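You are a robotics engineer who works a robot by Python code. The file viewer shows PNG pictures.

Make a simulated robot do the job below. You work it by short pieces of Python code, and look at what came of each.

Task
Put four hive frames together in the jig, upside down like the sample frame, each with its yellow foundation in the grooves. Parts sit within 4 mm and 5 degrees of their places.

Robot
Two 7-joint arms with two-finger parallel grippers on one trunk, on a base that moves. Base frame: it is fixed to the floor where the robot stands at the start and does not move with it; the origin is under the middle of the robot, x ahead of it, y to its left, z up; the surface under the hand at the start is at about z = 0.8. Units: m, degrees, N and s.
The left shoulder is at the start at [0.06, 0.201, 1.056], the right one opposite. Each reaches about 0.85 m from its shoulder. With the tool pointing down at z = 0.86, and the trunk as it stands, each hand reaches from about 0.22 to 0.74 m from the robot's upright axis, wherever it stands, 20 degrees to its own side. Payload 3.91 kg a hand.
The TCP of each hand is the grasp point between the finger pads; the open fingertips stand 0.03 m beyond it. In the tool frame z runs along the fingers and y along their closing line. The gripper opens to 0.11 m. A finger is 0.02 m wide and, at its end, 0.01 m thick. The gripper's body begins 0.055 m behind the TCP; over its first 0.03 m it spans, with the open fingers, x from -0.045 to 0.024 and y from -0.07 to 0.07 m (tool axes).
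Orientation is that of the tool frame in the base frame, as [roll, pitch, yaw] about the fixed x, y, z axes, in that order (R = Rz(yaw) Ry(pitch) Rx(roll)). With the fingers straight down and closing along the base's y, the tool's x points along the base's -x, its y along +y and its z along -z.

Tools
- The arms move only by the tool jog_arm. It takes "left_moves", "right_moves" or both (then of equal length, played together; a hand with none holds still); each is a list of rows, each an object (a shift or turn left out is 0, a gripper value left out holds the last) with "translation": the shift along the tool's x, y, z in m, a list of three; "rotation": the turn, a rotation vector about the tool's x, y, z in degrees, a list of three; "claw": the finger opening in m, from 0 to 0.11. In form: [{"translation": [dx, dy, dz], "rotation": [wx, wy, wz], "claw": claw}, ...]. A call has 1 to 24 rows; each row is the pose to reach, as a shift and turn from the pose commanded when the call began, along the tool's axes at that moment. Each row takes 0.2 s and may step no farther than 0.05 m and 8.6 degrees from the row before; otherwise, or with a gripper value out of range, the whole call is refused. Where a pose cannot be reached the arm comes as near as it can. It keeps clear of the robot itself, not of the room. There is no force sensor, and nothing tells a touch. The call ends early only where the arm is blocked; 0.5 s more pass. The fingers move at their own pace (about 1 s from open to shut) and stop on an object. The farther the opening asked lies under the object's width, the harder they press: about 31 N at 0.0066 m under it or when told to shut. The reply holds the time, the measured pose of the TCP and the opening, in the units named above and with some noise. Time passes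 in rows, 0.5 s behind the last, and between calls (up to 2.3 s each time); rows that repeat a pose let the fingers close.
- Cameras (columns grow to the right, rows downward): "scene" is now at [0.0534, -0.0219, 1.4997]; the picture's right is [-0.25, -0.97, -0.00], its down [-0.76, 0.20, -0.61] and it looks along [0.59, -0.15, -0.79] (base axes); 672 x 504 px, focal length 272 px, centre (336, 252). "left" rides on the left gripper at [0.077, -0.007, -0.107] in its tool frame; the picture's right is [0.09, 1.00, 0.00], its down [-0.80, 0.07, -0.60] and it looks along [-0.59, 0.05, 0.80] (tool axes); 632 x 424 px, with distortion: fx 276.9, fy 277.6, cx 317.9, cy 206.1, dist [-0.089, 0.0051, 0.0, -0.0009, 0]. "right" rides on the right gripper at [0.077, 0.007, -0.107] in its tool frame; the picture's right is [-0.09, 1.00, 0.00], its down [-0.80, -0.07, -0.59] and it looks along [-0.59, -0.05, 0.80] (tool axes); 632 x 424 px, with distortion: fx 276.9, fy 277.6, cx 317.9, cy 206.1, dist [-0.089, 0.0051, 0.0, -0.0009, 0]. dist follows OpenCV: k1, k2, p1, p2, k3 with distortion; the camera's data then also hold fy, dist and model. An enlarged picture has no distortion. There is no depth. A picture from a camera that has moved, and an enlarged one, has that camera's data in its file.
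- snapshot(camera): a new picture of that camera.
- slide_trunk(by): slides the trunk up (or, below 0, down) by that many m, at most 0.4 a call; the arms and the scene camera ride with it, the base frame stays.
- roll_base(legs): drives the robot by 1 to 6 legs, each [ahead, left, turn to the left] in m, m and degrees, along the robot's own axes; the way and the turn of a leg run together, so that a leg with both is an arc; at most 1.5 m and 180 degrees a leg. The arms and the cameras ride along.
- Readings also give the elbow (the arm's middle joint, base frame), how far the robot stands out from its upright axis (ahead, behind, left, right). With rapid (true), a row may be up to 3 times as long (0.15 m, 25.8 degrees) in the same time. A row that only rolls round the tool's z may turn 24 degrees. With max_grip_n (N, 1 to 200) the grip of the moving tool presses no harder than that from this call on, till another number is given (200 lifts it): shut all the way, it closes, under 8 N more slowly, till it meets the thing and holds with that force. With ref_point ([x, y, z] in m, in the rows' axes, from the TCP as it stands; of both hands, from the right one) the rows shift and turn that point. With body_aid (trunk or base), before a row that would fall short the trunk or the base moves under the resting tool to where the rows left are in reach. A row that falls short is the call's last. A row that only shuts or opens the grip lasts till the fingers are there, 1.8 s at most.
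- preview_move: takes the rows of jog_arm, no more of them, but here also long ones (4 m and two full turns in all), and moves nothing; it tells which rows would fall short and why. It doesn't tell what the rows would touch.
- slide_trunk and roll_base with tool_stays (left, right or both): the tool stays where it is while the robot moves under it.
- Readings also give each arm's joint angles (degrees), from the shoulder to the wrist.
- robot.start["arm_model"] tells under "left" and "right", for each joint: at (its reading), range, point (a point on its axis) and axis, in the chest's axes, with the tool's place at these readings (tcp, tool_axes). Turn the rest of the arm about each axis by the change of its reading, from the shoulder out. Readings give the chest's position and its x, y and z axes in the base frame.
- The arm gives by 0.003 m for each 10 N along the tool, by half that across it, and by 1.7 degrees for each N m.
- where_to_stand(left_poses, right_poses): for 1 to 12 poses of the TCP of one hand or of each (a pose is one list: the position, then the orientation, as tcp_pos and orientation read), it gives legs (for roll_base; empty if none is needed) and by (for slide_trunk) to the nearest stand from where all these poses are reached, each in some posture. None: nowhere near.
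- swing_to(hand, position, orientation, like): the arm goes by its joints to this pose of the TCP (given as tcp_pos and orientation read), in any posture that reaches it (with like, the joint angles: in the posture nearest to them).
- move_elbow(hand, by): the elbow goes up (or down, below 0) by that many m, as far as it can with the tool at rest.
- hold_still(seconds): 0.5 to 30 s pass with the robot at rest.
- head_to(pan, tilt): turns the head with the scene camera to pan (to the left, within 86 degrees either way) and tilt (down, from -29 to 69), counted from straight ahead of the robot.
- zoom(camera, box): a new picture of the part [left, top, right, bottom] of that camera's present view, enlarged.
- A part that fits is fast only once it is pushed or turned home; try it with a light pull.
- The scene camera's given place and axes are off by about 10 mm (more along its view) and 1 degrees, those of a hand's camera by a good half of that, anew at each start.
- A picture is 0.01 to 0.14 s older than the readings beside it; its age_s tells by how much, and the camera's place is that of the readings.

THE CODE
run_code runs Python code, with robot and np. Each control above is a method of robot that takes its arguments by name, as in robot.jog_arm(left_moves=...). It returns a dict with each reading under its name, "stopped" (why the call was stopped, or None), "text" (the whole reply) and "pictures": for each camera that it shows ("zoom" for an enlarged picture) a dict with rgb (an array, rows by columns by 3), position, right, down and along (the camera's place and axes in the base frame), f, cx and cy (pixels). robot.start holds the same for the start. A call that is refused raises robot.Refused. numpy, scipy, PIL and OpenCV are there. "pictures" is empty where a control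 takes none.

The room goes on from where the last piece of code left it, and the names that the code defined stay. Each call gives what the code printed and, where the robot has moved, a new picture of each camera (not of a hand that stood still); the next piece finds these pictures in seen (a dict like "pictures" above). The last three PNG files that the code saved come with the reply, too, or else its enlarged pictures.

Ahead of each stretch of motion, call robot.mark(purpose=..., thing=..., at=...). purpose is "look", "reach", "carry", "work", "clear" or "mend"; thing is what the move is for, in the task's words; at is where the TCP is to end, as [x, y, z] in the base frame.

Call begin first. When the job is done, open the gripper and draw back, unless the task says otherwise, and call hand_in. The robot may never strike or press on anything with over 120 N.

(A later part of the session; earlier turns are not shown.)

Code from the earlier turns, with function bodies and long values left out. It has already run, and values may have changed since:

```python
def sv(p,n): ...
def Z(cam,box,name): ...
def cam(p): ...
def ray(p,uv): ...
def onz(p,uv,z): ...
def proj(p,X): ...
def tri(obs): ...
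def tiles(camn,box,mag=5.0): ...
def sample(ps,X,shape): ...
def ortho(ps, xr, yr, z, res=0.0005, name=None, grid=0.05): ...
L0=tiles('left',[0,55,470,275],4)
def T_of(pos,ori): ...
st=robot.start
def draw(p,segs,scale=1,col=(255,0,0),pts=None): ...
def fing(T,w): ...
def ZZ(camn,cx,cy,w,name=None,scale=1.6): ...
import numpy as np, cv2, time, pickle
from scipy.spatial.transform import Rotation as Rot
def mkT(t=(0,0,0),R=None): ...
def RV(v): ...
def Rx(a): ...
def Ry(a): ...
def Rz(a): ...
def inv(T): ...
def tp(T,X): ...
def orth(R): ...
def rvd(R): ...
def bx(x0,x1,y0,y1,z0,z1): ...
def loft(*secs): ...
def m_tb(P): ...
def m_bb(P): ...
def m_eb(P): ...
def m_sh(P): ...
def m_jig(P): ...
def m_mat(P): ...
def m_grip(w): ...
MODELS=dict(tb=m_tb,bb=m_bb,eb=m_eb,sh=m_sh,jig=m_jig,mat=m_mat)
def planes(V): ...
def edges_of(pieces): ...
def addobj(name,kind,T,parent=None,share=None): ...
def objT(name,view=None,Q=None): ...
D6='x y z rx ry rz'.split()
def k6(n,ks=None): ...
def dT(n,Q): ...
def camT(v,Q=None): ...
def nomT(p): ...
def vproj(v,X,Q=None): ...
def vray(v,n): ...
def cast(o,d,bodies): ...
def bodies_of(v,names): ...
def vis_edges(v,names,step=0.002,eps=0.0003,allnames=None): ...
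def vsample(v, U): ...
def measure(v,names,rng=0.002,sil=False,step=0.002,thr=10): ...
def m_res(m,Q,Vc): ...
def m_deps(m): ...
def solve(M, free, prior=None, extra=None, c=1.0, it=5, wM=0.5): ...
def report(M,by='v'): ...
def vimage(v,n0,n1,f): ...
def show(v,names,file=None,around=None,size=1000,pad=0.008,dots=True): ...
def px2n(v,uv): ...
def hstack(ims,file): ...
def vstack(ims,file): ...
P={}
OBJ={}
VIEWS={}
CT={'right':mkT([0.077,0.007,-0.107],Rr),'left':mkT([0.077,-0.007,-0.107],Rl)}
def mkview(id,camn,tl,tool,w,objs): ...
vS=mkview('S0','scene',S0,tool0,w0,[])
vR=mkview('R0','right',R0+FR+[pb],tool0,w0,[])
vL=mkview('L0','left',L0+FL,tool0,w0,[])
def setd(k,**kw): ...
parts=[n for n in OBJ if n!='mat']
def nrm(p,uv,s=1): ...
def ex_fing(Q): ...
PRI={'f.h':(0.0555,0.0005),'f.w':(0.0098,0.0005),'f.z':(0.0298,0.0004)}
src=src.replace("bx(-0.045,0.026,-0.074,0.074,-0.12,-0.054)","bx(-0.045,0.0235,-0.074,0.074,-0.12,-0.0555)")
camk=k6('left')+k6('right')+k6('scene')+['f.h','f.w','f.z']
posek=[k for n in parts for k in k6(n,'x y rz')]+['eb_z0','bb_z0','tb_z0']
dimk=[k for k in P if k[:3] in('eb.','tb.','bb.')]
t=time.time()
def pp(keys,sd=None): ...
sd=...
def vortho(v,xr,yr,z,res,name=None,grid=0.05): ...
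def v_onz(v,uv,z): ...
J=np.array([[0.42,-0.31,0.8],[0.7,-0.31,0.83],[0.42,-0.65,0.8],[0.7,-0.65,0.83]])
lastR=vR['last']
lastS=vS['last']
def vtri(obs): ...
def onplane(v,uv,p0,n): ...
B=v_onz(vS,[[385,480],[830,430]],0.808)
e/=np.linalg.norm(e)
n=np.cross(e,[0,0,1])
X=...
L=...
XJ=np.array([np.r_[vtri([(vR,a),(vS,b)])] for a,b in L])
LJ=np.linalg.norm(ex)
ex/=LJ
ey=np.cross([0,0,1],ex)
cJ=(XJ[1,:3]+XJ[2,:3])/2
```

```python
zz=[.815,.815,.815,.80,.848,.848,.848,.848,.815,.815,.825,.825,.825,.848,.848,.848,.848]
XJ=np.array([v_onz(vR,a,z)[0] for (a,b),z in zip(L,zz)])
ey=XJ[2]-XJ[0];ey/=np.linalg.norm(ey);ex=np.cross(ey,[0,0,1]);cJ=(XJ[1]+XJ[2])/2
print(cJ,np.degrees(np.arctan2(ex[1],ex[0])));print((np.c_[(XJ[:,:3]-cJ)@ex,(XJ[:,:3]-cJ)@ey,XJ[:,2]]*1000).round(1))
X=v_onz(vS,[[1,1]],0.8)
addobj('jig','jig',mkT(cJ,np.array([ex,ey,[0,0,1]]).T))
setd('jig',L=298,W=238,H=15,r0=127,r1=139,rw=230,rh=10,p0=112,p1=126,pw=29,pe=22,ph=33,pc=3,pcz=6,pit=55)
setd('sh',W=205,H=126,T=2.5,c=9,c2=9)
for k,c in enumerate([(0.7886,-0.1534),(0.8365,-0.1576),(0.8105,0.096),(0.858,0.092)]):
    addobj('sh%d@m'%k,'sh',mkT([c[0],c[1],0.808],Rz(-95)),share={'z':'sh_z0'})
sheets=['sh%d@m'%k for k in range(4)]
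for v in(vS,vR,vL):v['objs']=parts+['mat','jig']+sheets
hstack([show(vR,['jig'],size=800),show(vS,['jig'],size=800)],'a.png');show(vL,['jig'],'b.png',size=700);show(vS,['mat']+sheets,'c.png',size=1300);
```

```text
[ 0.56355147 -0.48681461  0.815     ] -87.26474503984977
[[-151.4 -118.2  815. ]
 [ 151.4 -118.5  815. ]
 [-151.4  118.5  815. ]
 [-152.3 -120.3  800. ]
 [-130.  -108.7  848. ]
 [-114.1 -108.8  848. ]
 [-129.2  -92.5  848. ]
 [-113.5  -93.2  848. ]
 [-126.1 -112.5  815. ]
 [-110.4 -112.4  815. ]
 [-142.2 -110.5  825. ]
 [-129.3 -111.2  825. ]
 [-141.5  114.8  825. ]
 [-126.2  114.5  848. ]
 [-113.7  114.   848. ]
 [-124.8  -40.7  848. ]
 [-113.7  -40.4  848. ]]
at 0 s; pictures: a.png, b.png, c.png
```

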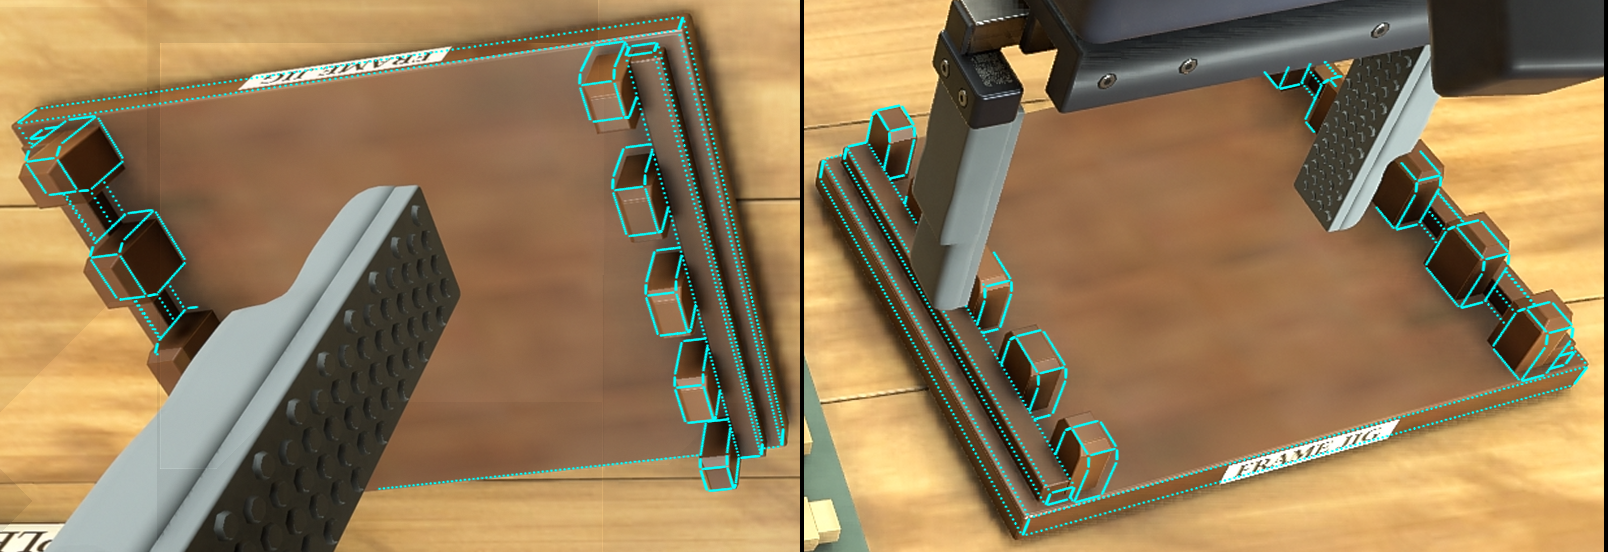

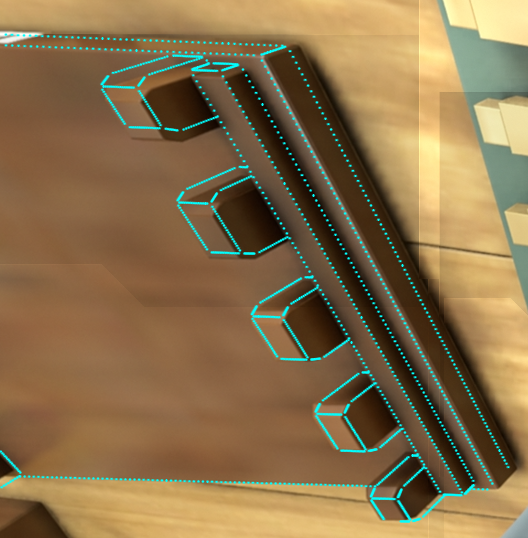

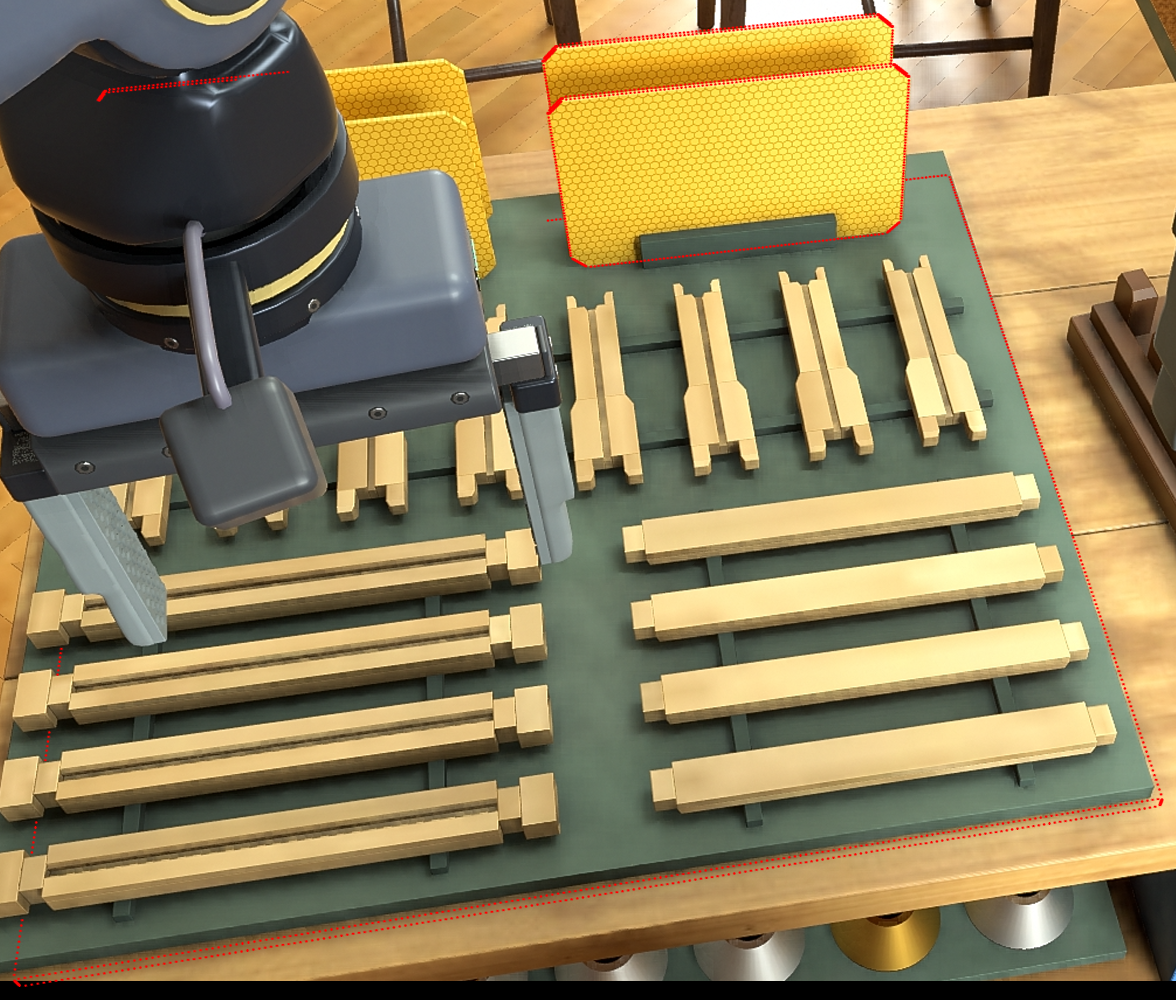

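```python
c=v_onz(vS,[[943,152],[1152,788]],0.808);cl=onz(L0[0],[[0,0]],0.8);print(c)
ey_=c[0]-c[1];P['mat.W']=np.linalg.norm(ey_);ey_/=P['mat.W'];P['mat.L']=0.538
m=c.mean(0)+np.cross([0,0,1],ey_)*P['mat.L']/2;addobj('mat','mat',mkT(m,Rz(np.degrees(np.arctan2(ey_[1],ey_[0]))-90)))
src=src.replace("(s*p0,s*p1,a+pc,b-pc,ph)","(s*p0,s*p1,a+pc*(k>0),b-pc*(k<4),ph)");exec(src);open('lib.py','w').write(src)
setd('jig',L=302,W=238,H=14,r0=128,r1=140,rw=226,rh=10,p0=112,p1=127,pw=26,pe=19,ph=35,pc=3,pcz=5,pit=53.5);P['jig.x']+=0.001
jk=[k for k in P if k.startswith('jig.') and k.split('.')[1] not in D6];mk=['mat.L','mat.W','mat.H']+k6('mat','x y z rz')
for k in jk:PRI[k]=(P[k],0.002)
for rng in(0.005,0.004,0.003,0.002,0.0015,0.001):
    M=sum([measure(v,['jig','mat'],rng,step=0.003,thr=5) for v in(vS,vR,vL)],[])
    sd=solve(M,jk+k6('jig','x y z rz')+mk,PRI,c=max(rng*500,0.4),it=3);report(M,'n')
pp(jk+k6('jig','x y z rz')+mk,sd)
hstack([show(vR,['jig'],size=800),show(vS,['jig'],size=800)],'a.png');show(vL,['jig'],'b.png',size=700);
```

```text
[[ 0.84566662 -0.30453322  0.808     ]
 [ 0.37556448 -0.2622815   0.808     ]]
S0:jig n671 0.65mm | S0:mat n181 0.41mm | R0:jig n745 0.51mm | R0:mat n182 0.30mm | L0:jig n513 0.52mm | L0:mat n162 0.52mm
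S0:jig n652 0.49mm | S0:mat n183 0.22mm | R0:jig n704 0.46mm | R0:mat n181 0.21mm | L0:jig n492 0.33mm | L0:mat n161 0.22mm
S0:jig n660 0.48mm | S0:mat n252 0.20mm | R0:jig n721 0.35mm | R0:mat n248 0.19mm | L0:jig n504 0.30mm | L0:mat n208 0.15mm
S0:jig n644 0.40mm | S0:mat n252 0.19mm | R0:jig n708 0.27mm | R0:mat n248 0.20mm | L0:jig n476 0.26mm | L0:mat n208 0.14mm
S0:jig n635 0.34mm | S0:mat n252 0.18mm | R0:jig n680 0.24mm | R0:mat n248 0.19mm | L0:jig n459 0.25mm | L0:mat n208 0.13mm
S0:jig n572 0.30mm | S0:mat n252 0.17mm | R0:jig n663 0.20mm | R0:mat n248 0.19mm | L0:jig n450 0.25mm | L0:mat n208 0.12mm
jig.L=302.14(0.36), jig.W=237.99(0.27), jig.H=19.59(0.41), jig.r0=128.83(0.22), jig.r1=141.73(0.17), jig.rw=225.92(0.45), jig.rh=12.01(0.24), jig.p0=112.25(0.16), jig.p1=128.48(0.14), jig.pw=25.62(0.22), jig.pe=20.76(0.21), jig.ph=36.56(0.23), jig.pc=2.64(0.20), jig.pcz=5.69(0.83), jig.pit=52.43(0.07), jig.x=563.17(0.13), jig.y=-486.46(0.15), jig.z=816.29(0.21), jig.rz=0.07(0.03), mat.L=543.87(0.33), mat.W=474.44(1.07), mat.H=-0.01(22.36), mat.x=636.02(0.55), mat.y=-14.34(0.12), mat.z=806.02(22.36), mat.rz=0.21(0.02)
at 0 s; pictures: a.png, b.png
```

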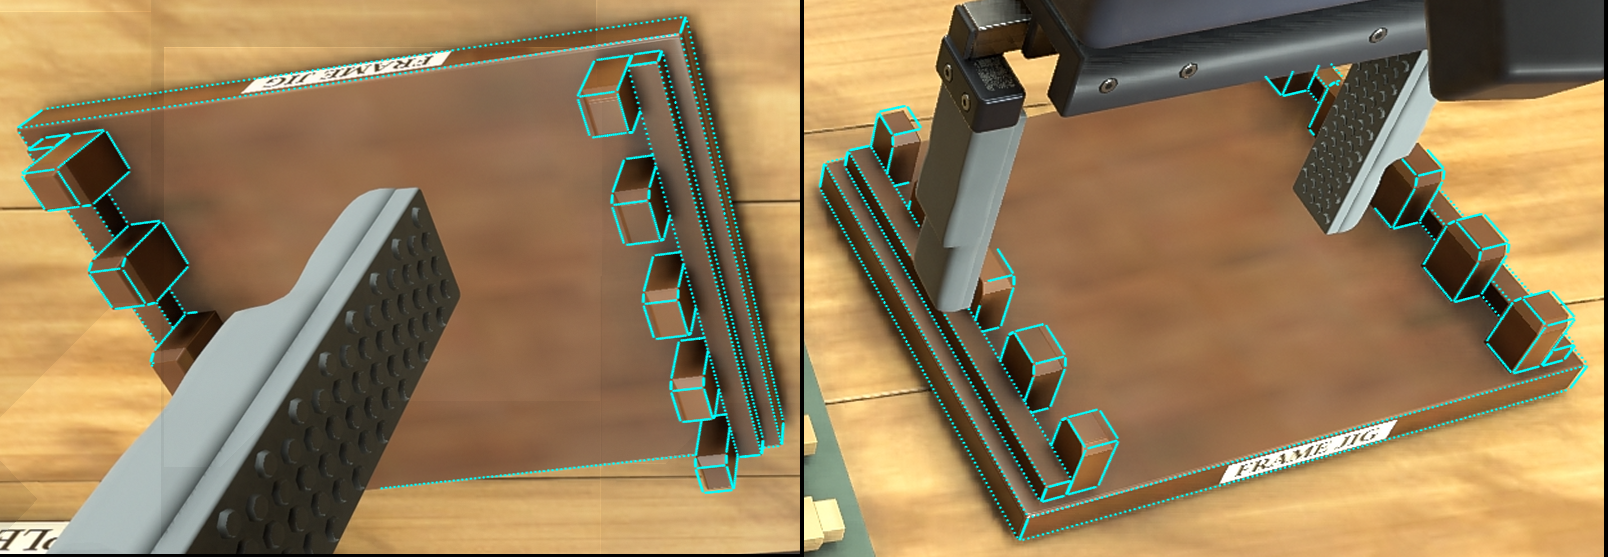

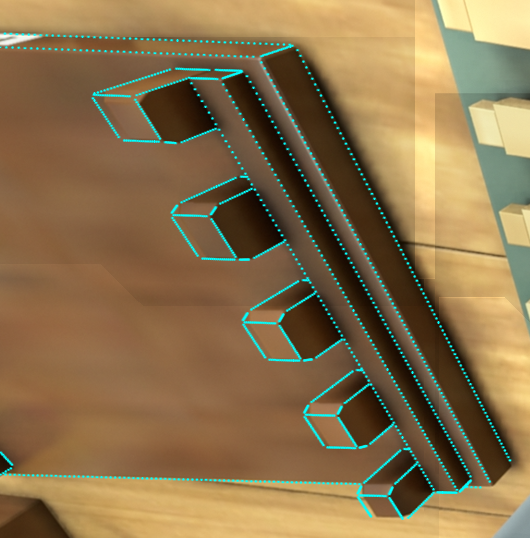

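```python
src=src.replace("(s*p0,s*p1,a+pc*(k>0),b-pc*(k<4),ph)","(s*p0,s*p1,a+pc,b-pc,ph)");exec(src);open('lib.py','w').write(src)
P['mat.H']=0.006;P['mat.z']=0.807
src2=r'''
from scipy.optimize import least_squares
AM=robot.start['arm_model']
def fk(h,q,full=False):
    A=AM[h];T=np.eye(4);pts=[];axs=[]
    for i in range(7):
        a=np.array(A['axis'][i]);a=a/np.linalg.norm(a);p=np.array(A['point'][i]);pts.append(T[:3,:3]@p+T[:3,3]);axs.append(T[:3,:3]@a)
        R=RV(a*np.radians(q[i]-A['at'][i]));T=T@mkT(p-R@p,R)
    T=T@mkT(A['tcp'],orth(np.array(A['tool_axes']).T))
    return (T,np.array(pts),np.array(axs)) if full else T
def chestT(x,y,hd,z=1.055): return mkT([x,y,z],Rz(hd))
def ik(h,Tt,q0,it=60,pull=0.0):
    lo,hi=np.array(AM[h]['range']).T;q=np.array(q0,float)
    for _ in range(it):
        T,pts,axs=fk(h,q,True);e=np.r_[Tt[:3,3]-T[:3,3],0.3*cv2.Rodrigues(Tt[:3,:3]@T[:3,:3].T)[0].ravel()]
        if np.linalg.norm(e)<1e-4:break
        J=np.vstack([np.cross(axs,T[:3,3]-pts).T,0.3*axs.T]);m=np.minimum(q-lo,hi-q);W=np.clip(m/15,0.02,1)
        Jw=J*W;dq=np.degrees(W*(Jw.T@np.linalg.solve(Jw@Jw.T+1e-4*np.eye(6),e)));dq*=min(1,15/(np.abs(dq).max()+1e-9));q=np.clip(q+dq,lo,hi)
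    return q,np.linalg.norm(e)
def toolR(z,y):
    z=np.array(z,float);z/=np.linalg.norm(z);y=np.array(y,float);y=y-z*(y@z);y/=np.linalg.norm(y);return np.array([np.cross(y,z),y,z]).T
def slerpT(A,B,s): return mkT(A[:3,3]*(1-s)+B[:3,3]*s,RV(Rot.from_matrix(B[:3,:3]@A[:3,:3].T).as_rotvec()*s)@A[:3,:3])
def track(h,C,q,Ts,n=8):
    out=[]
    for T in Ts:
        A=C@fk(h,q);mx=0
        for s in np.linspace(0,1,n+1)[1:]:q,e=ik(h,inv(C)@slerpT(A,T,s),q);mx=max(mx,e)
        out.append((q.copy(),mx))
    return out
'''
open('lib2.py','w').write(src2);exec(src2)
for h in('left','right'):
    _,pts,_=fk(h,AM[h]['at'],True);print(h,np.linalg.norm(pts[3]-pts[1]),np.linalg.norm(pts[5]-pts[3]))
    for e in(2,10,20,30,40,50):
        q=np.array(AM[h]['at']);q[3]=e;_,pts,_=fk(h,q,True);print(e,np.linalg.norm(pts[5]-pts[1]).round(3),end='; ')
pt=ZZ('scene',330,345,300,'a.png',1.8)
for n in OBJ: print(n,objT(n)[:3,3].round(4),np.degrees(np.arctan2(*objT(n)[[1,0],1])).round(2))
```

```text
left 0.3380365956520093 0.3120333956486068
2 0.65; 10 0.648; 20 0.64; 30 0.628; 40 0.611; 50 0.589; right 0.3379735788489982 0.31198772411747233
2 0.65; 10 0.647; 20 0.64; 30 0.628; 40 0.611; 50 0.589; mat [ 0.636  -0.0143  0.807 ] -4.93
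eb0@m [ 0.5982 -0.2338  0.8195] -94.99
eb1@m [ 0.6036 -0.1705  0.8195] -94.96
eb2@m [ 0.6088 -0.1072  0.8195] -94.97
eb3@m [ 0.6141 -0.0442  0.8195] -94.91
eb4@m [0.6194 0.0189 0.8195] -94.89
eb5@m [0.6247 0.0821 0.8195] -94.91
eb6@m [0.63   0.1451 0.8195] -94.89
eb7@m [0.6354 0.2081 0.8195] -94.88
bb0@m [ 0.417  -0.1418  0.824 ] -4.91
tb0@m [0.4409 0.1385 0.8147] -4.9
bb1@m [ 0.4652 -0.146   0.824 ] -4.87
tb1@m [0.4889 0.1344 0.8147] -4.88
bb2@m [ 0.5134 -0.1502  0.824 ] -4.85
tb2@m [0.537  0.1302 0.8147] -4.86
bb3@m [ 0.5616 -0.1544  0.824 ] -4.83
tb3@m [0.585  0.1261 0.8147] -4.84
jig [ 0.5632 -0.4865  0.8163] 2.81
sh0@m [ 0.7886 -0.1534  0.808 ] -5.0
sh1@m [ 0.8365 -0.1576  0.808 ] -5.0
sh2@m [0.8105 0.096  0.808 ] -5.0
sh3@m [0.858 0.092 0.808] -5.0
at 0 s; pictures: a.png
```

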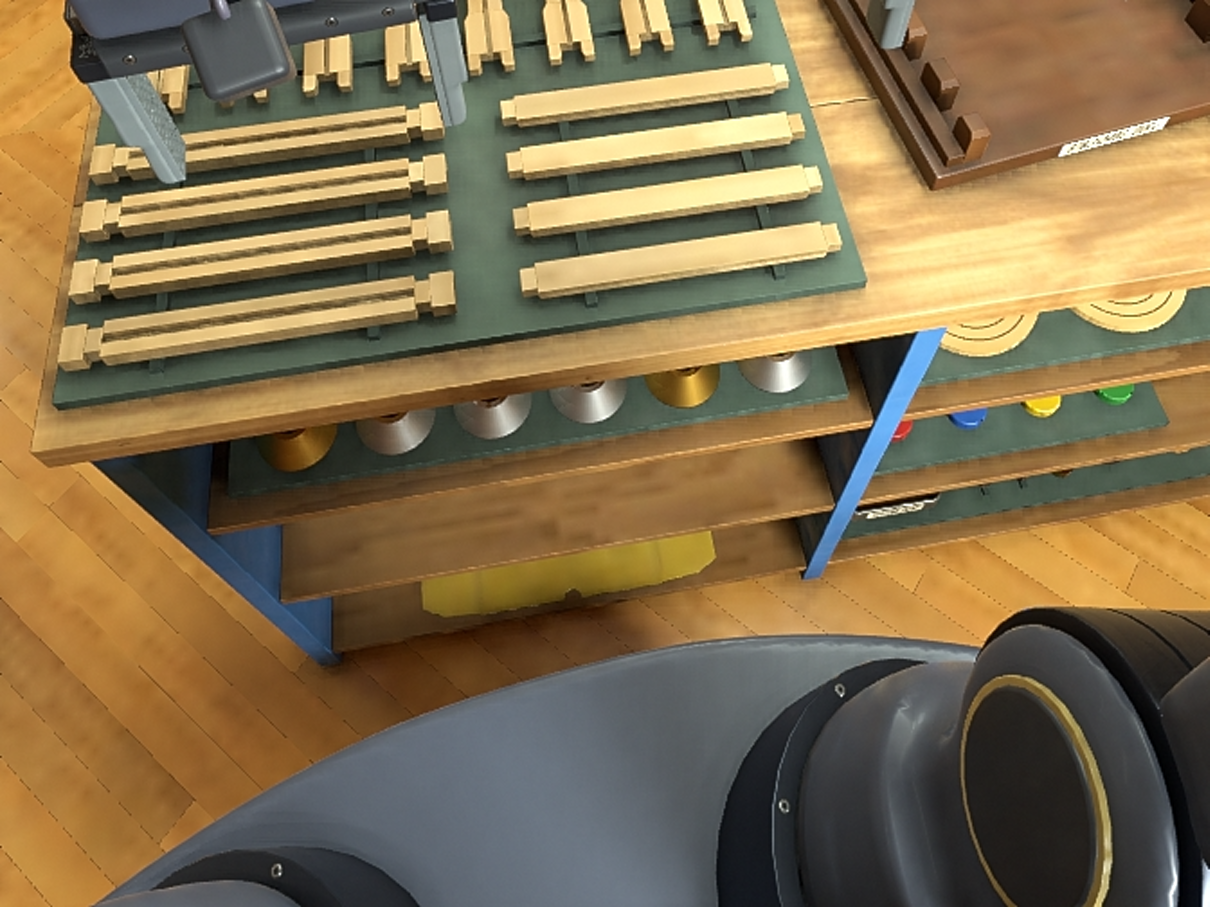

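```python
Tc=camT(vS);ptc=dict(pt,position=Tc[:3,3],right=Tc[:3,0],down=Tc[:3,1],along=Tc[:3,2])
print('edge',onz(ptc,np.array([[32,451],[600,352],[1205,262]])/1.8,0.8).round(3))
print('feet',onz(ptc,np.array([[336,665],[812,579]])/1.8,0.0).round(3))
print('chest',onz(ptc,np.array([[115,900],[300,770],[500,683],[650,648],[800,634],[970,648]])/1.8,0.88).round(3))
s0=st['pictures']['scene'];s0c=dict(s0,position=Tc[:3,3],right=Tc[:3,0],down=Tc[:3,1],along=Tc[:3,2])
print('chest2',onz(s0c,[[185,465],[215,445],[478,490]],0.88).round(3))
print('table',onz(s0c,[[187,345],[617,278],[527,178]],0.8).round(3))
D=[180,0,180]
for nm,lp,rp in[('sheets L',[[0.858,0.092,0.94]+D,[0.645,-0.483,0.95]+D],None),('sheet far',[[0.858,0.092,0.94]+D],None),('too far',[[0.95,-0.3,0.94]+D],None),('tb',[[0.585,0.126,0.85]+D,[0.645,-0.483,0.85]+D],None),('R',None,[[0.858,0.092,0.94]+D,[0.645,-0.483,0.95]+D])]:
    kw={}
    if lp:kw['left_poses']=lp
    if rp:kw['right_poses']=rp
    try: print(nm,robot.where_to_stand(**kw)['text'])
    except Exception as e: print(nm,e)
```

```text
edge [[ 0.397  0.289  0.8  ]
 [ 0.374 -0.073  0.8  ]
 [ 0.334 -0.503  0.8  ]]
feet [[ 0.415  0.265  0.   ]
 [ 0.365 -0.331  0.   ]]
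chest [[ 0.139  0.201  0.88 ]
 [ 0.169  0.119  0.88 ]
 [ 0.181  0.021  0.88 ]
 [ 0.178 -0.054  0.88 ]
 [ 0.166 -0.129  0.88 ]
 [ 0.139 -0.21   0.88 ]]
chest2 [[ 0.135  0.241  0.88 ]
 [ 0.152  0.19   0.88 ]
 [-0.021 -0.239  0.88 ]]
table [[ 0.395  0.291  0.8  ]
 [ 0.289 -0.938  0.8  ]
 [ 0.774 -1.003  0.8  ]]
sheets L legs: [[0.075, 0.0, 0.0], [0.0, 0.0, -90.0]]
by: 0.0
sheet far legs: [[0.075, 0.15, 0.0], [0.0, 0.0, -60.0]]
by: 0.0
too far legs: None
by: None
tb legs: [[0.075, -0.075, 0.0], [0.0, 0.0, -90.0]]
by: 0.0
R legs: [[0.075, -0.075, 0.0], [0.0, 0.0, 90.0]]
by: 0.0
at 0 s; pictures: scene
```

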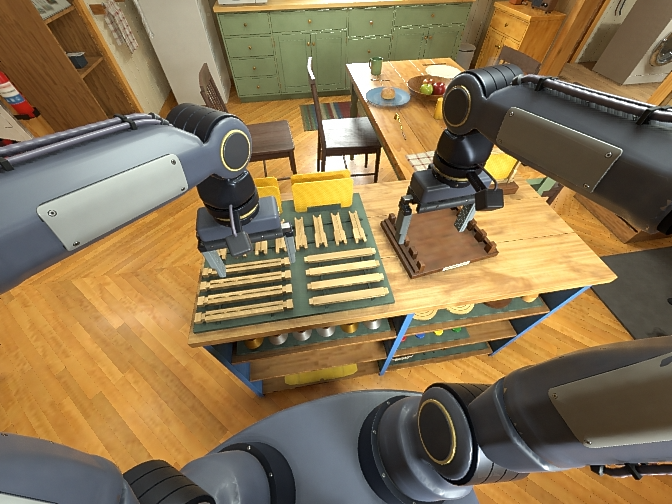

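```python
src3=r'''
S=globals().get('S') or dict(tool={},w={},q={},r=None,log=[])
def upd(r):
    S['r']=r;pics=dict(r.get('pictures') or {})
    for h in('left','right'):
        if h not in pics:pics[h]=robot.snapshot(camera=h)['pictures'][h]
        S['tool'][h]=nomT(pics[h])@inv(CT[h])
        if h+'_width' in r:
            S['w'][h]=r[h+'_width'];S['q'][h]=np.array(r[h+'_joint angles'])
            S['log'].append((h,S['tool'][h].copy(),np.array(r[h+'_tcp_pos']),np.array(r[h+'_orientation']),S['q'][h].copy(),np.array(r['chest position']),np.array(r['chest axes'])))
    if 'chest position' in r:S['C']=mkT(r['chest position'],orth(np.array(r['chest axes']).T))
    S['pics']=pics
def dense(T0,keys):
    # keys: dict(T, r=blend radius in m, v=top speed in m per row on the way to this key, claw=opening from the start of the way to this key)
    Ts=[T0]+[k['T'] for k in keys];n=len(keys);out=[]
    ln=[max(np.linalg.norm(Ts[i+1][:3,3]-Ts[i][:3,3]),np.linalg.norm(rvd(Ts[i+1][:3,:3]@Ts[i][:3,:3].T))/8.6*0.05,1e-6) for i in range(n)]
    fa=[0]*n;fb=[0]*n
    for i in range(n-1):
        r=keys[i].get('r',0.03);fb[i]=min(keys[i].get('rin',r)/ln[i],0.5 if i>0 else 0.9);fa[i+1]=min(keys[i].get('rout',r)/ln[i+1],0.5 if i+1<n-1 else 0.9)
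    for i in range(n):
        v=keys[i].get('v',0.047)
        for s in np.linspace(fa[i],1-fb[i],max(4,int(ln[i]/0.002))):out.append((slerpT(Ts[i],Ts[i+1],s),v,i))
        if i<n-1:
            A=slerpT(Ts[i],Ts[i+1],1-fb[i]);B=slerpT(Ts[i+1],Ts[i+2],fa[i+1]);v2=keys[i+1].get('v',0.047)
            for s in np.linspace(0,1,22)[1:-1]:out.append((slerpT(slerpT(A,Ts[i+1],s),slerpT(Ts[i+1],B,s),s),v+(v2-v)*s,i+(s>0.5)))
    return out
def timing(D,acc=0.016):
    ds=np.array([max(np.linalg.norm(b[0][:3,3]-a[0][:3,3]),np.degrees(np.linalg.norm(cv2.Rodrigues(b[0][:3,:3]@a[0][:3,:3].T)[0]))/8.6*0.05,1e-9) for a,b in zip(D[:-1],D[1:])])
    v=np.array([d[1] for d in D]);v[0]=v[-1]=0.002
    for i in range(len(ds)):v[i+1]=min(v[i+1],np.sqrt(v[i]**2+2*acc*ds[i]))
    for i in range(len(ds))[::-1]:v[i]=min(v[i],np.sqrt(v[i+1]**2+2*acc*ds[i]))
    return np.r_[0,np.cumsum(2*ds/(v[:-1]+v[1:]))]
def traj(T0,keys,n=None):
    D=dense(T0,keys);t=timing(D);n=n or max(1,int(np.ceil(t[-1])));out=[]
    for tt in np.linspace(0,t[-1],n+1)[1:]:
        i=int(np.clip(np.searchsorted(t,tt)-1,0,len(t)-2));T=slerpT(D[i][0],D[i+1][0],min(1,(tt-t[i])/(t[i+1]-t[i])));cl=None
        for k in keys[:D[i+1][2]+1]:cl=k.get('claw',cl)
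        out.append((T,cl))
    return out
def rows_of(T0,tr):
    R=[]
    for T,cl in tr:
        D=inv(T0)@T;r=dict(translation=[round(float(x),5) for x in D[:3,3]],rotation=[round(float(x),3) for x in rvd(D[:3,:3])])
        if cl is not None:r['claw']=float(cl)
        R.append(r)
    return R
def both(left=None,right=None):
    tr={h:traj(S['tool'][h],k) for h,k in(('left',left),('right',right)) if k};n=max(len(t) for t in tr.values())
    return {h:traj(S['tool'][h],k,n) for h,k in(('left',left),('right',right)) if k}
def play(tr,preview=False,**kw):
    n=max(len(t) for t in tr.values());tr={h:t+[t[-1]]*(n-len(t)) for h,t in tr.items()}
    a={h+'_moves':rows_of(S['tool'][h],t) for h,t in tr.items()}
    if preview:
        r=robot.preview_move(**a);print(n,'rows;',r['text']);return r
    r=robot.jog_arm(**a,**kw);upd(r)
    for h,t in tr.items():
        T=S['tool'][h];G=t[-1][0];print('%s n=%d at %s err mm %s deg %s w=%.4f q=%s'%(h,n,T[:3,3].round(4),((T[:3,3]-G[:3,3])*1000).round(1),rvd(T[:3,:3]@G[:3,:3].T).round(2),S['w'][h],S['q'][h].round(0)))
    if r['stopped']:print('STOPPED',r['stopped']);raise RuntimeError('stopped: '+r['text'])
    return r
def sh(T,dx=0,dy=0,dz=0):
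    T=T.copy();T[:3,3]+=[dx,dy,dz];return T
def mark(purpose,thing,T): robot.mark(purpose=purpose,thing=thing,at=[round(float(x),4) for x in (T[:3,3] if np.ndim(T)==2 else T)])
NV=globals().get('NV',[0])
def verts(n):
    return tp(objT(n,dict(tool=S['tool'])),np.vstack(MODELS[OBJ[n]['kind']](P)))
def grab(camn,names,mag=4,X=None,pad=0.008):
    p=robot.snapshot(camera=camn)['pictures'][camn];NV[0]+=1
    v=dict(id='%s%d'%(camn[0].upper(),NV[0]),cam=camn,T=nomT(p),tiles=[],tool=dict(S['tool']),w=dict(S['w']),objs=list(WORLD))
    if X is None:
        X=[]
        for n in names:
            V=verts(n);E=edges_of(MODELS[OBJ[n]['kind']](P));X+=[V[E[:,0]]*s+V[E[:,1]]*(1-s) for s in np.linspace(0,1,9)]
        X=np.vstack(X)
    X=np.atleast_2d(X);X=np.vstack([X+d for d in pad*np.r_[np.eye(3),-np.eye(3)]]);Tc=camT(v);q=tp(inv(Tc),X);X=X[(q[:,2]>0.03)&(np.abs(q[:,0])<1.6*q[:,2])&(np.abs(q[:,1])<1.2*q[:,2])]
    H,W=p['rgb'].shape[:2];uv=proj(dict(p,position=Tc[:3,3],right=Tc[:3,0],down=Tc[:3,1],along=Tc[:3,2]),X)
    uv=uv[(uv[:,0]>0)&(uv[:,0]<W)&(uv[:,1]>0)&(uv[:,1]<(H if camn=='scene' else 285))]
    if not len(uv):print('nothing in view of',camn);return v
    w,h=W/mag,H/mag;lo=uv.min(0);hi=uv.max(0)
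    def cs(a,b,s,M):
        n=max(1,int(np.ceil((b-a-s)/(s*0.88)))+1);c=[(a+b-s)/2] if n==1 else np.linspace(a,b-s,n);return np.clip(c,0,M-s)
    for y in cs(lo[1],hi[1],h,H):
        for x in cs(lo[0],hi[0],w,W):
            if ((uv[:,0]>=x)&(uv[:,0]<=x+w)&(uv[:,1]>=y)&(uv[:,1]<=y+h)).any():
                z=robot.zoom(camera=camn,box=[int(x),int(y),int(x+w),int(y+h)])['pictures']['zoom'];z['rgb']=np.asarray(z['rgb'],np.uint8);v['tiles'].append(z)
    VIEWS[v['id']]=v;return v
'''
open('lib3.py','w').write(src3);exec(src3)
upd(robot.start);WORLD=list(vS['objs'])
def slotT(k): return objT('jig')@mkT([0,(k-1.5)*P['jig.pit'],0])   # k=0 nearest
# grasp of a bar: tool in the bar's frame (bar x points to the robot's right), tilted toward the right
def g_bar(tilt,ztip,xoff=0):
    t=np.radians(tilt);z=np.array([np.sin(t),0,-np.cos(t)]);R=toolR(z,[0,1,0])
    tip=np.array([xoff,0,ztip+0.01*abs(np.sin(t))]);return mkT(tip-0.03*z,R)
for sg in(1,-1):
  C=chestT(0.03,-0.27,-10);q=S['q']['left'];G=g_bar(15,0.002)@mkT(R=Rz(0 if sg>0 else 180))
  print('tool x',(objT('tb0@m')@G)[:3,0].round(2))
  for k in(3,0):
    A=objT('tb%d@m'%k)@G;B=slotT(k)@G
    o=track('left',C,q,[sh(A,dz=.06),A,sh(A,dz=.1),sh(B,dz=.1),B,sh(B,dz=.1)]);q=o[-1][0]
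    for a,e in(o[1],o[4]):print(k,a.round(0),round(e,4))
```

```text
tool x [ 0.08  0.96 -0.26]
3 [  37.   46.   -2.   68.   -2.   62. -123.] 0.0001
3 [-22.  81.  -1.  36.  -5.  62. -53.] 0.0
0 [  46.   30.   -5.   98.    0.   48. -135.] 0.0001
0 [-30.  64.   4.  80. -16.  38. -33.] 0.0
tool x [-0.08 -0.96  0.26]
3 [ 25.  48. -24.  68.  17.  63.  46.] 0.0001
3 [-28.  82. -22.  36.  18.  63. 120.] 0.0
0 [ 29.  32. -28.  98.  17.  49.  32.] 0.0001
0 [-41.  65. -15.  80.  11.  37. 128.] 0.0
at 0 s; pictures: none, as the robot has not moved
```

```python
def ebT(k,side): # end bar in slot k; side +1 = robot's right end
    return slotT(k)@mkT([side*(P['tb.Li']+P['tb.nl'])/2,0,0],Rz(180 if side>0 else 0))
def gL(tilt=0,zc=0.04,clear=0.0015):
    t=np.radians(tilt);z=np.array([-np.cos(t),0,np.sin(t)]);R=toolR(z,[0,1,0])
    if R[2,0]>0:R=R@Rz(180)
    tip=np.array([-0.005+clear+0.01*abs(np.sin(t)),0,zc]);return mkT(tip-0.03*z,R)
def gR(side,depth=0.045):
    return mkT([0,0,0.1415-depth+0.03],toolR([0,0,-1],[side,0,0]))
def hoT(p,az,tilt,lean=0):
    n=np.array([np.cos(np.radians(az)),np.sin(np.radians(az)),0]);t=np.radians(tilt)
    a=np.array([0,0,1])*np.cos(t)-n*np.sin(t);nn=n*np.cos(t)+np.array([0,0,1])*np.sin(t)
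    return mkT(p,np.array([nn,np.cross(a,nn),a]).T)
print((objT('eb0@m')@gL())[:3,:3].round(2),(ebT(3,1)@gR(1))[:3,:3].round(2),(ebT(3,-1)@gR(-1))[:3,:3].round(2))
C=chestT(0.03,-0.27,-10)
for az,tilt,p in[(135,35,[0.47,-0.24,0.96]),(150,35,[0.47,-0.24,0.96]),(120,40,[0.47,-0.24,0.96])]:
    H=hoT(p,az,tilt);print('---',az,tilt)
    q=S['q']['left']
    for k in(0,7):
        A=objT('eb%d@m'%k)@gL();o=track('left',C,q,[sh(A,dz=.05),A,sh(A,dz=.08),H@gL()],12);q=o[-1][0]
        print('L',k,o[1][0].round(0),o[3][0].round(0),round(max(e for _,e in o),4),np.linalg.norm(rvd(A[:3,:3].T@(H@gL())[:3,:3])).round(0))
    q=S['q']['right']
    for k,s in((3,1),(3,-1),(0,1),(0,-1)):
        B=ebT(k,s)@gR(s);o=track('right',C,q,[H@gR(s),sh(B,dz=.06),B,sh(B,dz=.06)],12);q=o[-1][0]
        print('R',k,s,o[0][0].round(0),o[2][0].round(0),round(max(e for _,e in o),4),np.linalg.norm(rvd(B[:3,:3].T@(H@gR(s))[:3,:3])).round(0))
for x in(0.72,0.78,0.84):
    print(x,robot.where_to_stand(left_poses=[[x,-0.05,0.85]+D],right_poses=[[x-0.04,-0.55,0.85]+D])['text'].replace('\n',' '))
```

```text
[[-1.    0.09  0.  ]
 [ 0.09  1.    0.  ]
 [ 0.    0.   -1.  ]] [[-1.   -0.05  0.  ]
 [-0.05  1.    0.  ]
 [ 0.    0.   -1.  ]] [[-1.   -0.05  0.  ]
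 [-0.05  1.    0.  ]
 [ 0.    0.   -1.  ]]
--- 135 35
L 0 [ -9.  60.  -5.  68. -19.  55.  23.] [-12.  12.  -6. 136. -41. -17.   8.] 0.0 67.0
L 7 [  25.   66.  -42.   34. -156.  -73.  141.] [ -5.  12.   1. 136. -38. -16.   4.] 0.0001 67.0
R 3 1 [-12.  59.  32.  50. -10.  98. -14.] [  1.  63.  11.  40. -30.  81.  -3.] 0.0001 54.0
R 3 -1 [-24.  56.   3.  50.  11.  98. 155.] [-16.  67.  16.  46. -33.  79.  20.] 0.0001 140.0
R 0 1 [-10.  61.  37.  50. -14.  98. -11.] [ 13.  36.  17.  90. -35.  61.   7.] 0.0 54.0
R 0 -1 [-25.  56.   1.  50.  12.  98. 155.] [-12.  43.  19.  93. -36.  60.  36.] 0.0 140.0
--- 150 35
L 0 [ -9.  60.  -5.  68. -19.  55.  23.] [-78.  34. -74. 139. -39. -30.  37.] 0.0001 60.0
L 7 [  21.   71.  -67.   34. -132.  -78.  135.] [-74.  29. -68. 139. -31. -27.  27.] 0.0001 60.0
R 3 1 [-20.  69.  31.  32. -14. 113. -26.] [  3.  63.  17.  40. -35.  82.  -1.] 0.0001 66.0
R 3 -1 [-33.  68. -20.  32.  26. 114. 139.] [-20.  67.   4.  46. -23.  77.  16.] 0.0105 126.0
R 0 1 [-21.  68.  24.  32.  -9. 112. -28.] [  5.  35.   6.  90. -28.  59.   3.] 0.0001 66.0
R 0 -1 [-29.  67.  -6.  32.  15. 113. 143.] [-22.  42.   5.  93. -26.  56.  29.] 0.0001 126.0
--- 120 40
L 0 [ -9.  60.  -5.  68. -19.  55.  23.] [ 48.  22.  59. 128.  -8.   8. -45.] 0.0001 73.0
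L 7 [ 40.  63.  13.  34. -30.  74. -24.] [ 47.  22.  57. 128.  -4.   8. -49.] 0.0001 73.0
R 3 1 [-5. 52. 31. 65. -2. 84. -6.] [  0.  63.   9.  40. -28.  80.  -4.] 0.0001 48.0
R 3 -1 [-20.  49.   1.  65.  19.  86. 161.] [-16.  67.  15.  46. -32.  79.  20.] 0.0001 154.0
R 0 1 [-2. 54. 38. 65. -7. 85. -3.] [ 13.  36.  17.  90. -35.  61.   7.] 0.0 48.0
R 0 -1 [-21.  49.  -1.  65.  20.  87. 160.] [-11.  44.  20.  93. -37.  61.  37.] 0.0 154.0
0.72 legs: [[0.075, -0.075, 0.0]] by: 0.0
0.78 legs: None by: None
0.84 legs: None by: None
at 0 s; pictures: scene
```

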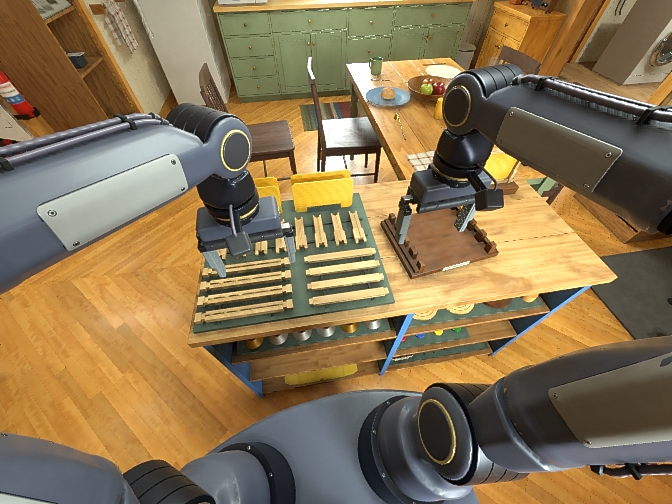

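```python
robot.mark(purpose='reach',thing='top bars (stand between the parts and the jig)',at=[0.407,-0.287,1.12])
r=robot.roll_base(legs=[[0.05,-0.267,-10]]);print(r['text']);print(r['pictures'].keys());upd(r)
for h in CT:print(S['tool'][h].round(4))
```

```text
time_s: 2.3
left_tcp_pos: [0.4009, -0.2902, 1.1215]
left_orientation: [179.9, -0.2, 169.9]
left_width: 0.1103
left_joint angles: [-35.1, 18.0, 2.6, 94.4, -16.8, 80.7, 42.3]
left_elbow: [0.2164, -0.0443, 1.3785]
right_tcp_pos: [0.3291, -0.599, 1.1392]
right_orientation: [179.9, -0.1, 170.0]
right_width: 0.1102
right_joint angles: [10.6, -2.3, 16.7, 100.2, -19.3, 84.7, 8.4]
right_elbow: [0.0174, -0.5883, 1.3743]
trunk travel left (down, up): [-0.5, 0.09]
robot x, y, heading: [0.0259, -0.2682, -10.0]
stands out: [0.428, 0.287, 0.325, 0.381]
chest position: [0.0275, -0.2728, 1.0553]
chest axes: [[0.9846, -0.1749, -0.0013], [0.1749, 0.9846, 0.0007], [0.0011, -0.0009, 1.0]]
head pan, tilt: [-14.6, 52.1]
dict_keys([])
[[-0.984   0.1781 -0.0021  0.3274]
 [ 0.1781  0.984   0.0018 -0.5993]
 [ 0.0024  0.0014 -1.      1.1388]
 [ 0.      0.      0.      1.    ]]
[[-9.8480e-01  1.7370e-01 -2.8000e-03  4.0360e-01]
 [ 1.7370e-01  9.8480e-01  1.4000e-03 -2.8950e-01]
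 [ 3.0000e-03  9.0000e-04 -1.0000e+00  1.1201e+00]
 [ 0.0000e+00  0.0000e+00  0.0000e+00  1.0000e+00]]
at 2 s; pictures: scene, right, left
```

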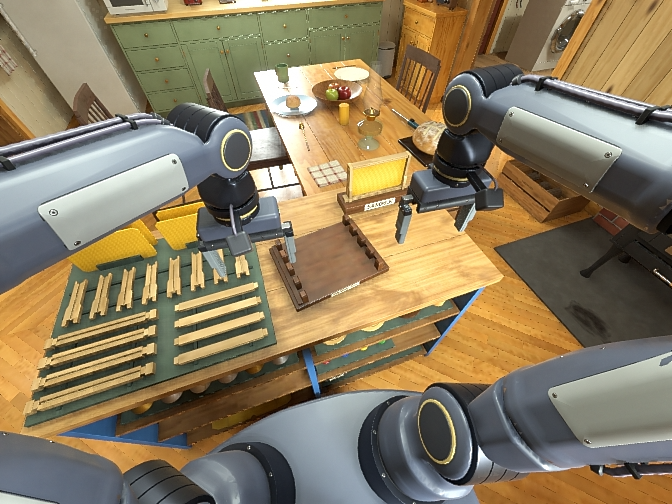

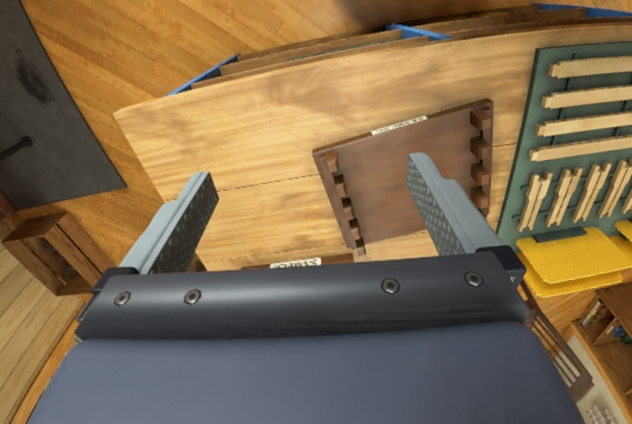

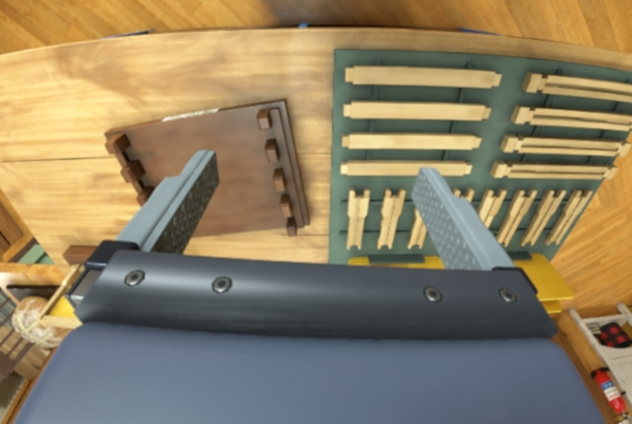

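```python
v1=[grab('scene',parts+['jig']+sheets,5.5),grab('left',parts+['jig'],4.5),grab('right',parts+['jig']+sheets,5)]
print([len(v['tiles']) for v in v1])
ZZ('scene',378,183,96,'a.png',1.8)
hstack([show(v1[1],['jig'],size=700),show(v1[2],['jig'],size=700)],'b.png');show(v1[0],parts+['jig']+sheets,'c.png',size=1400);
```

```text
[12, 15, 9]
at 2 s; pictures: a.png, b.png, c.png
```

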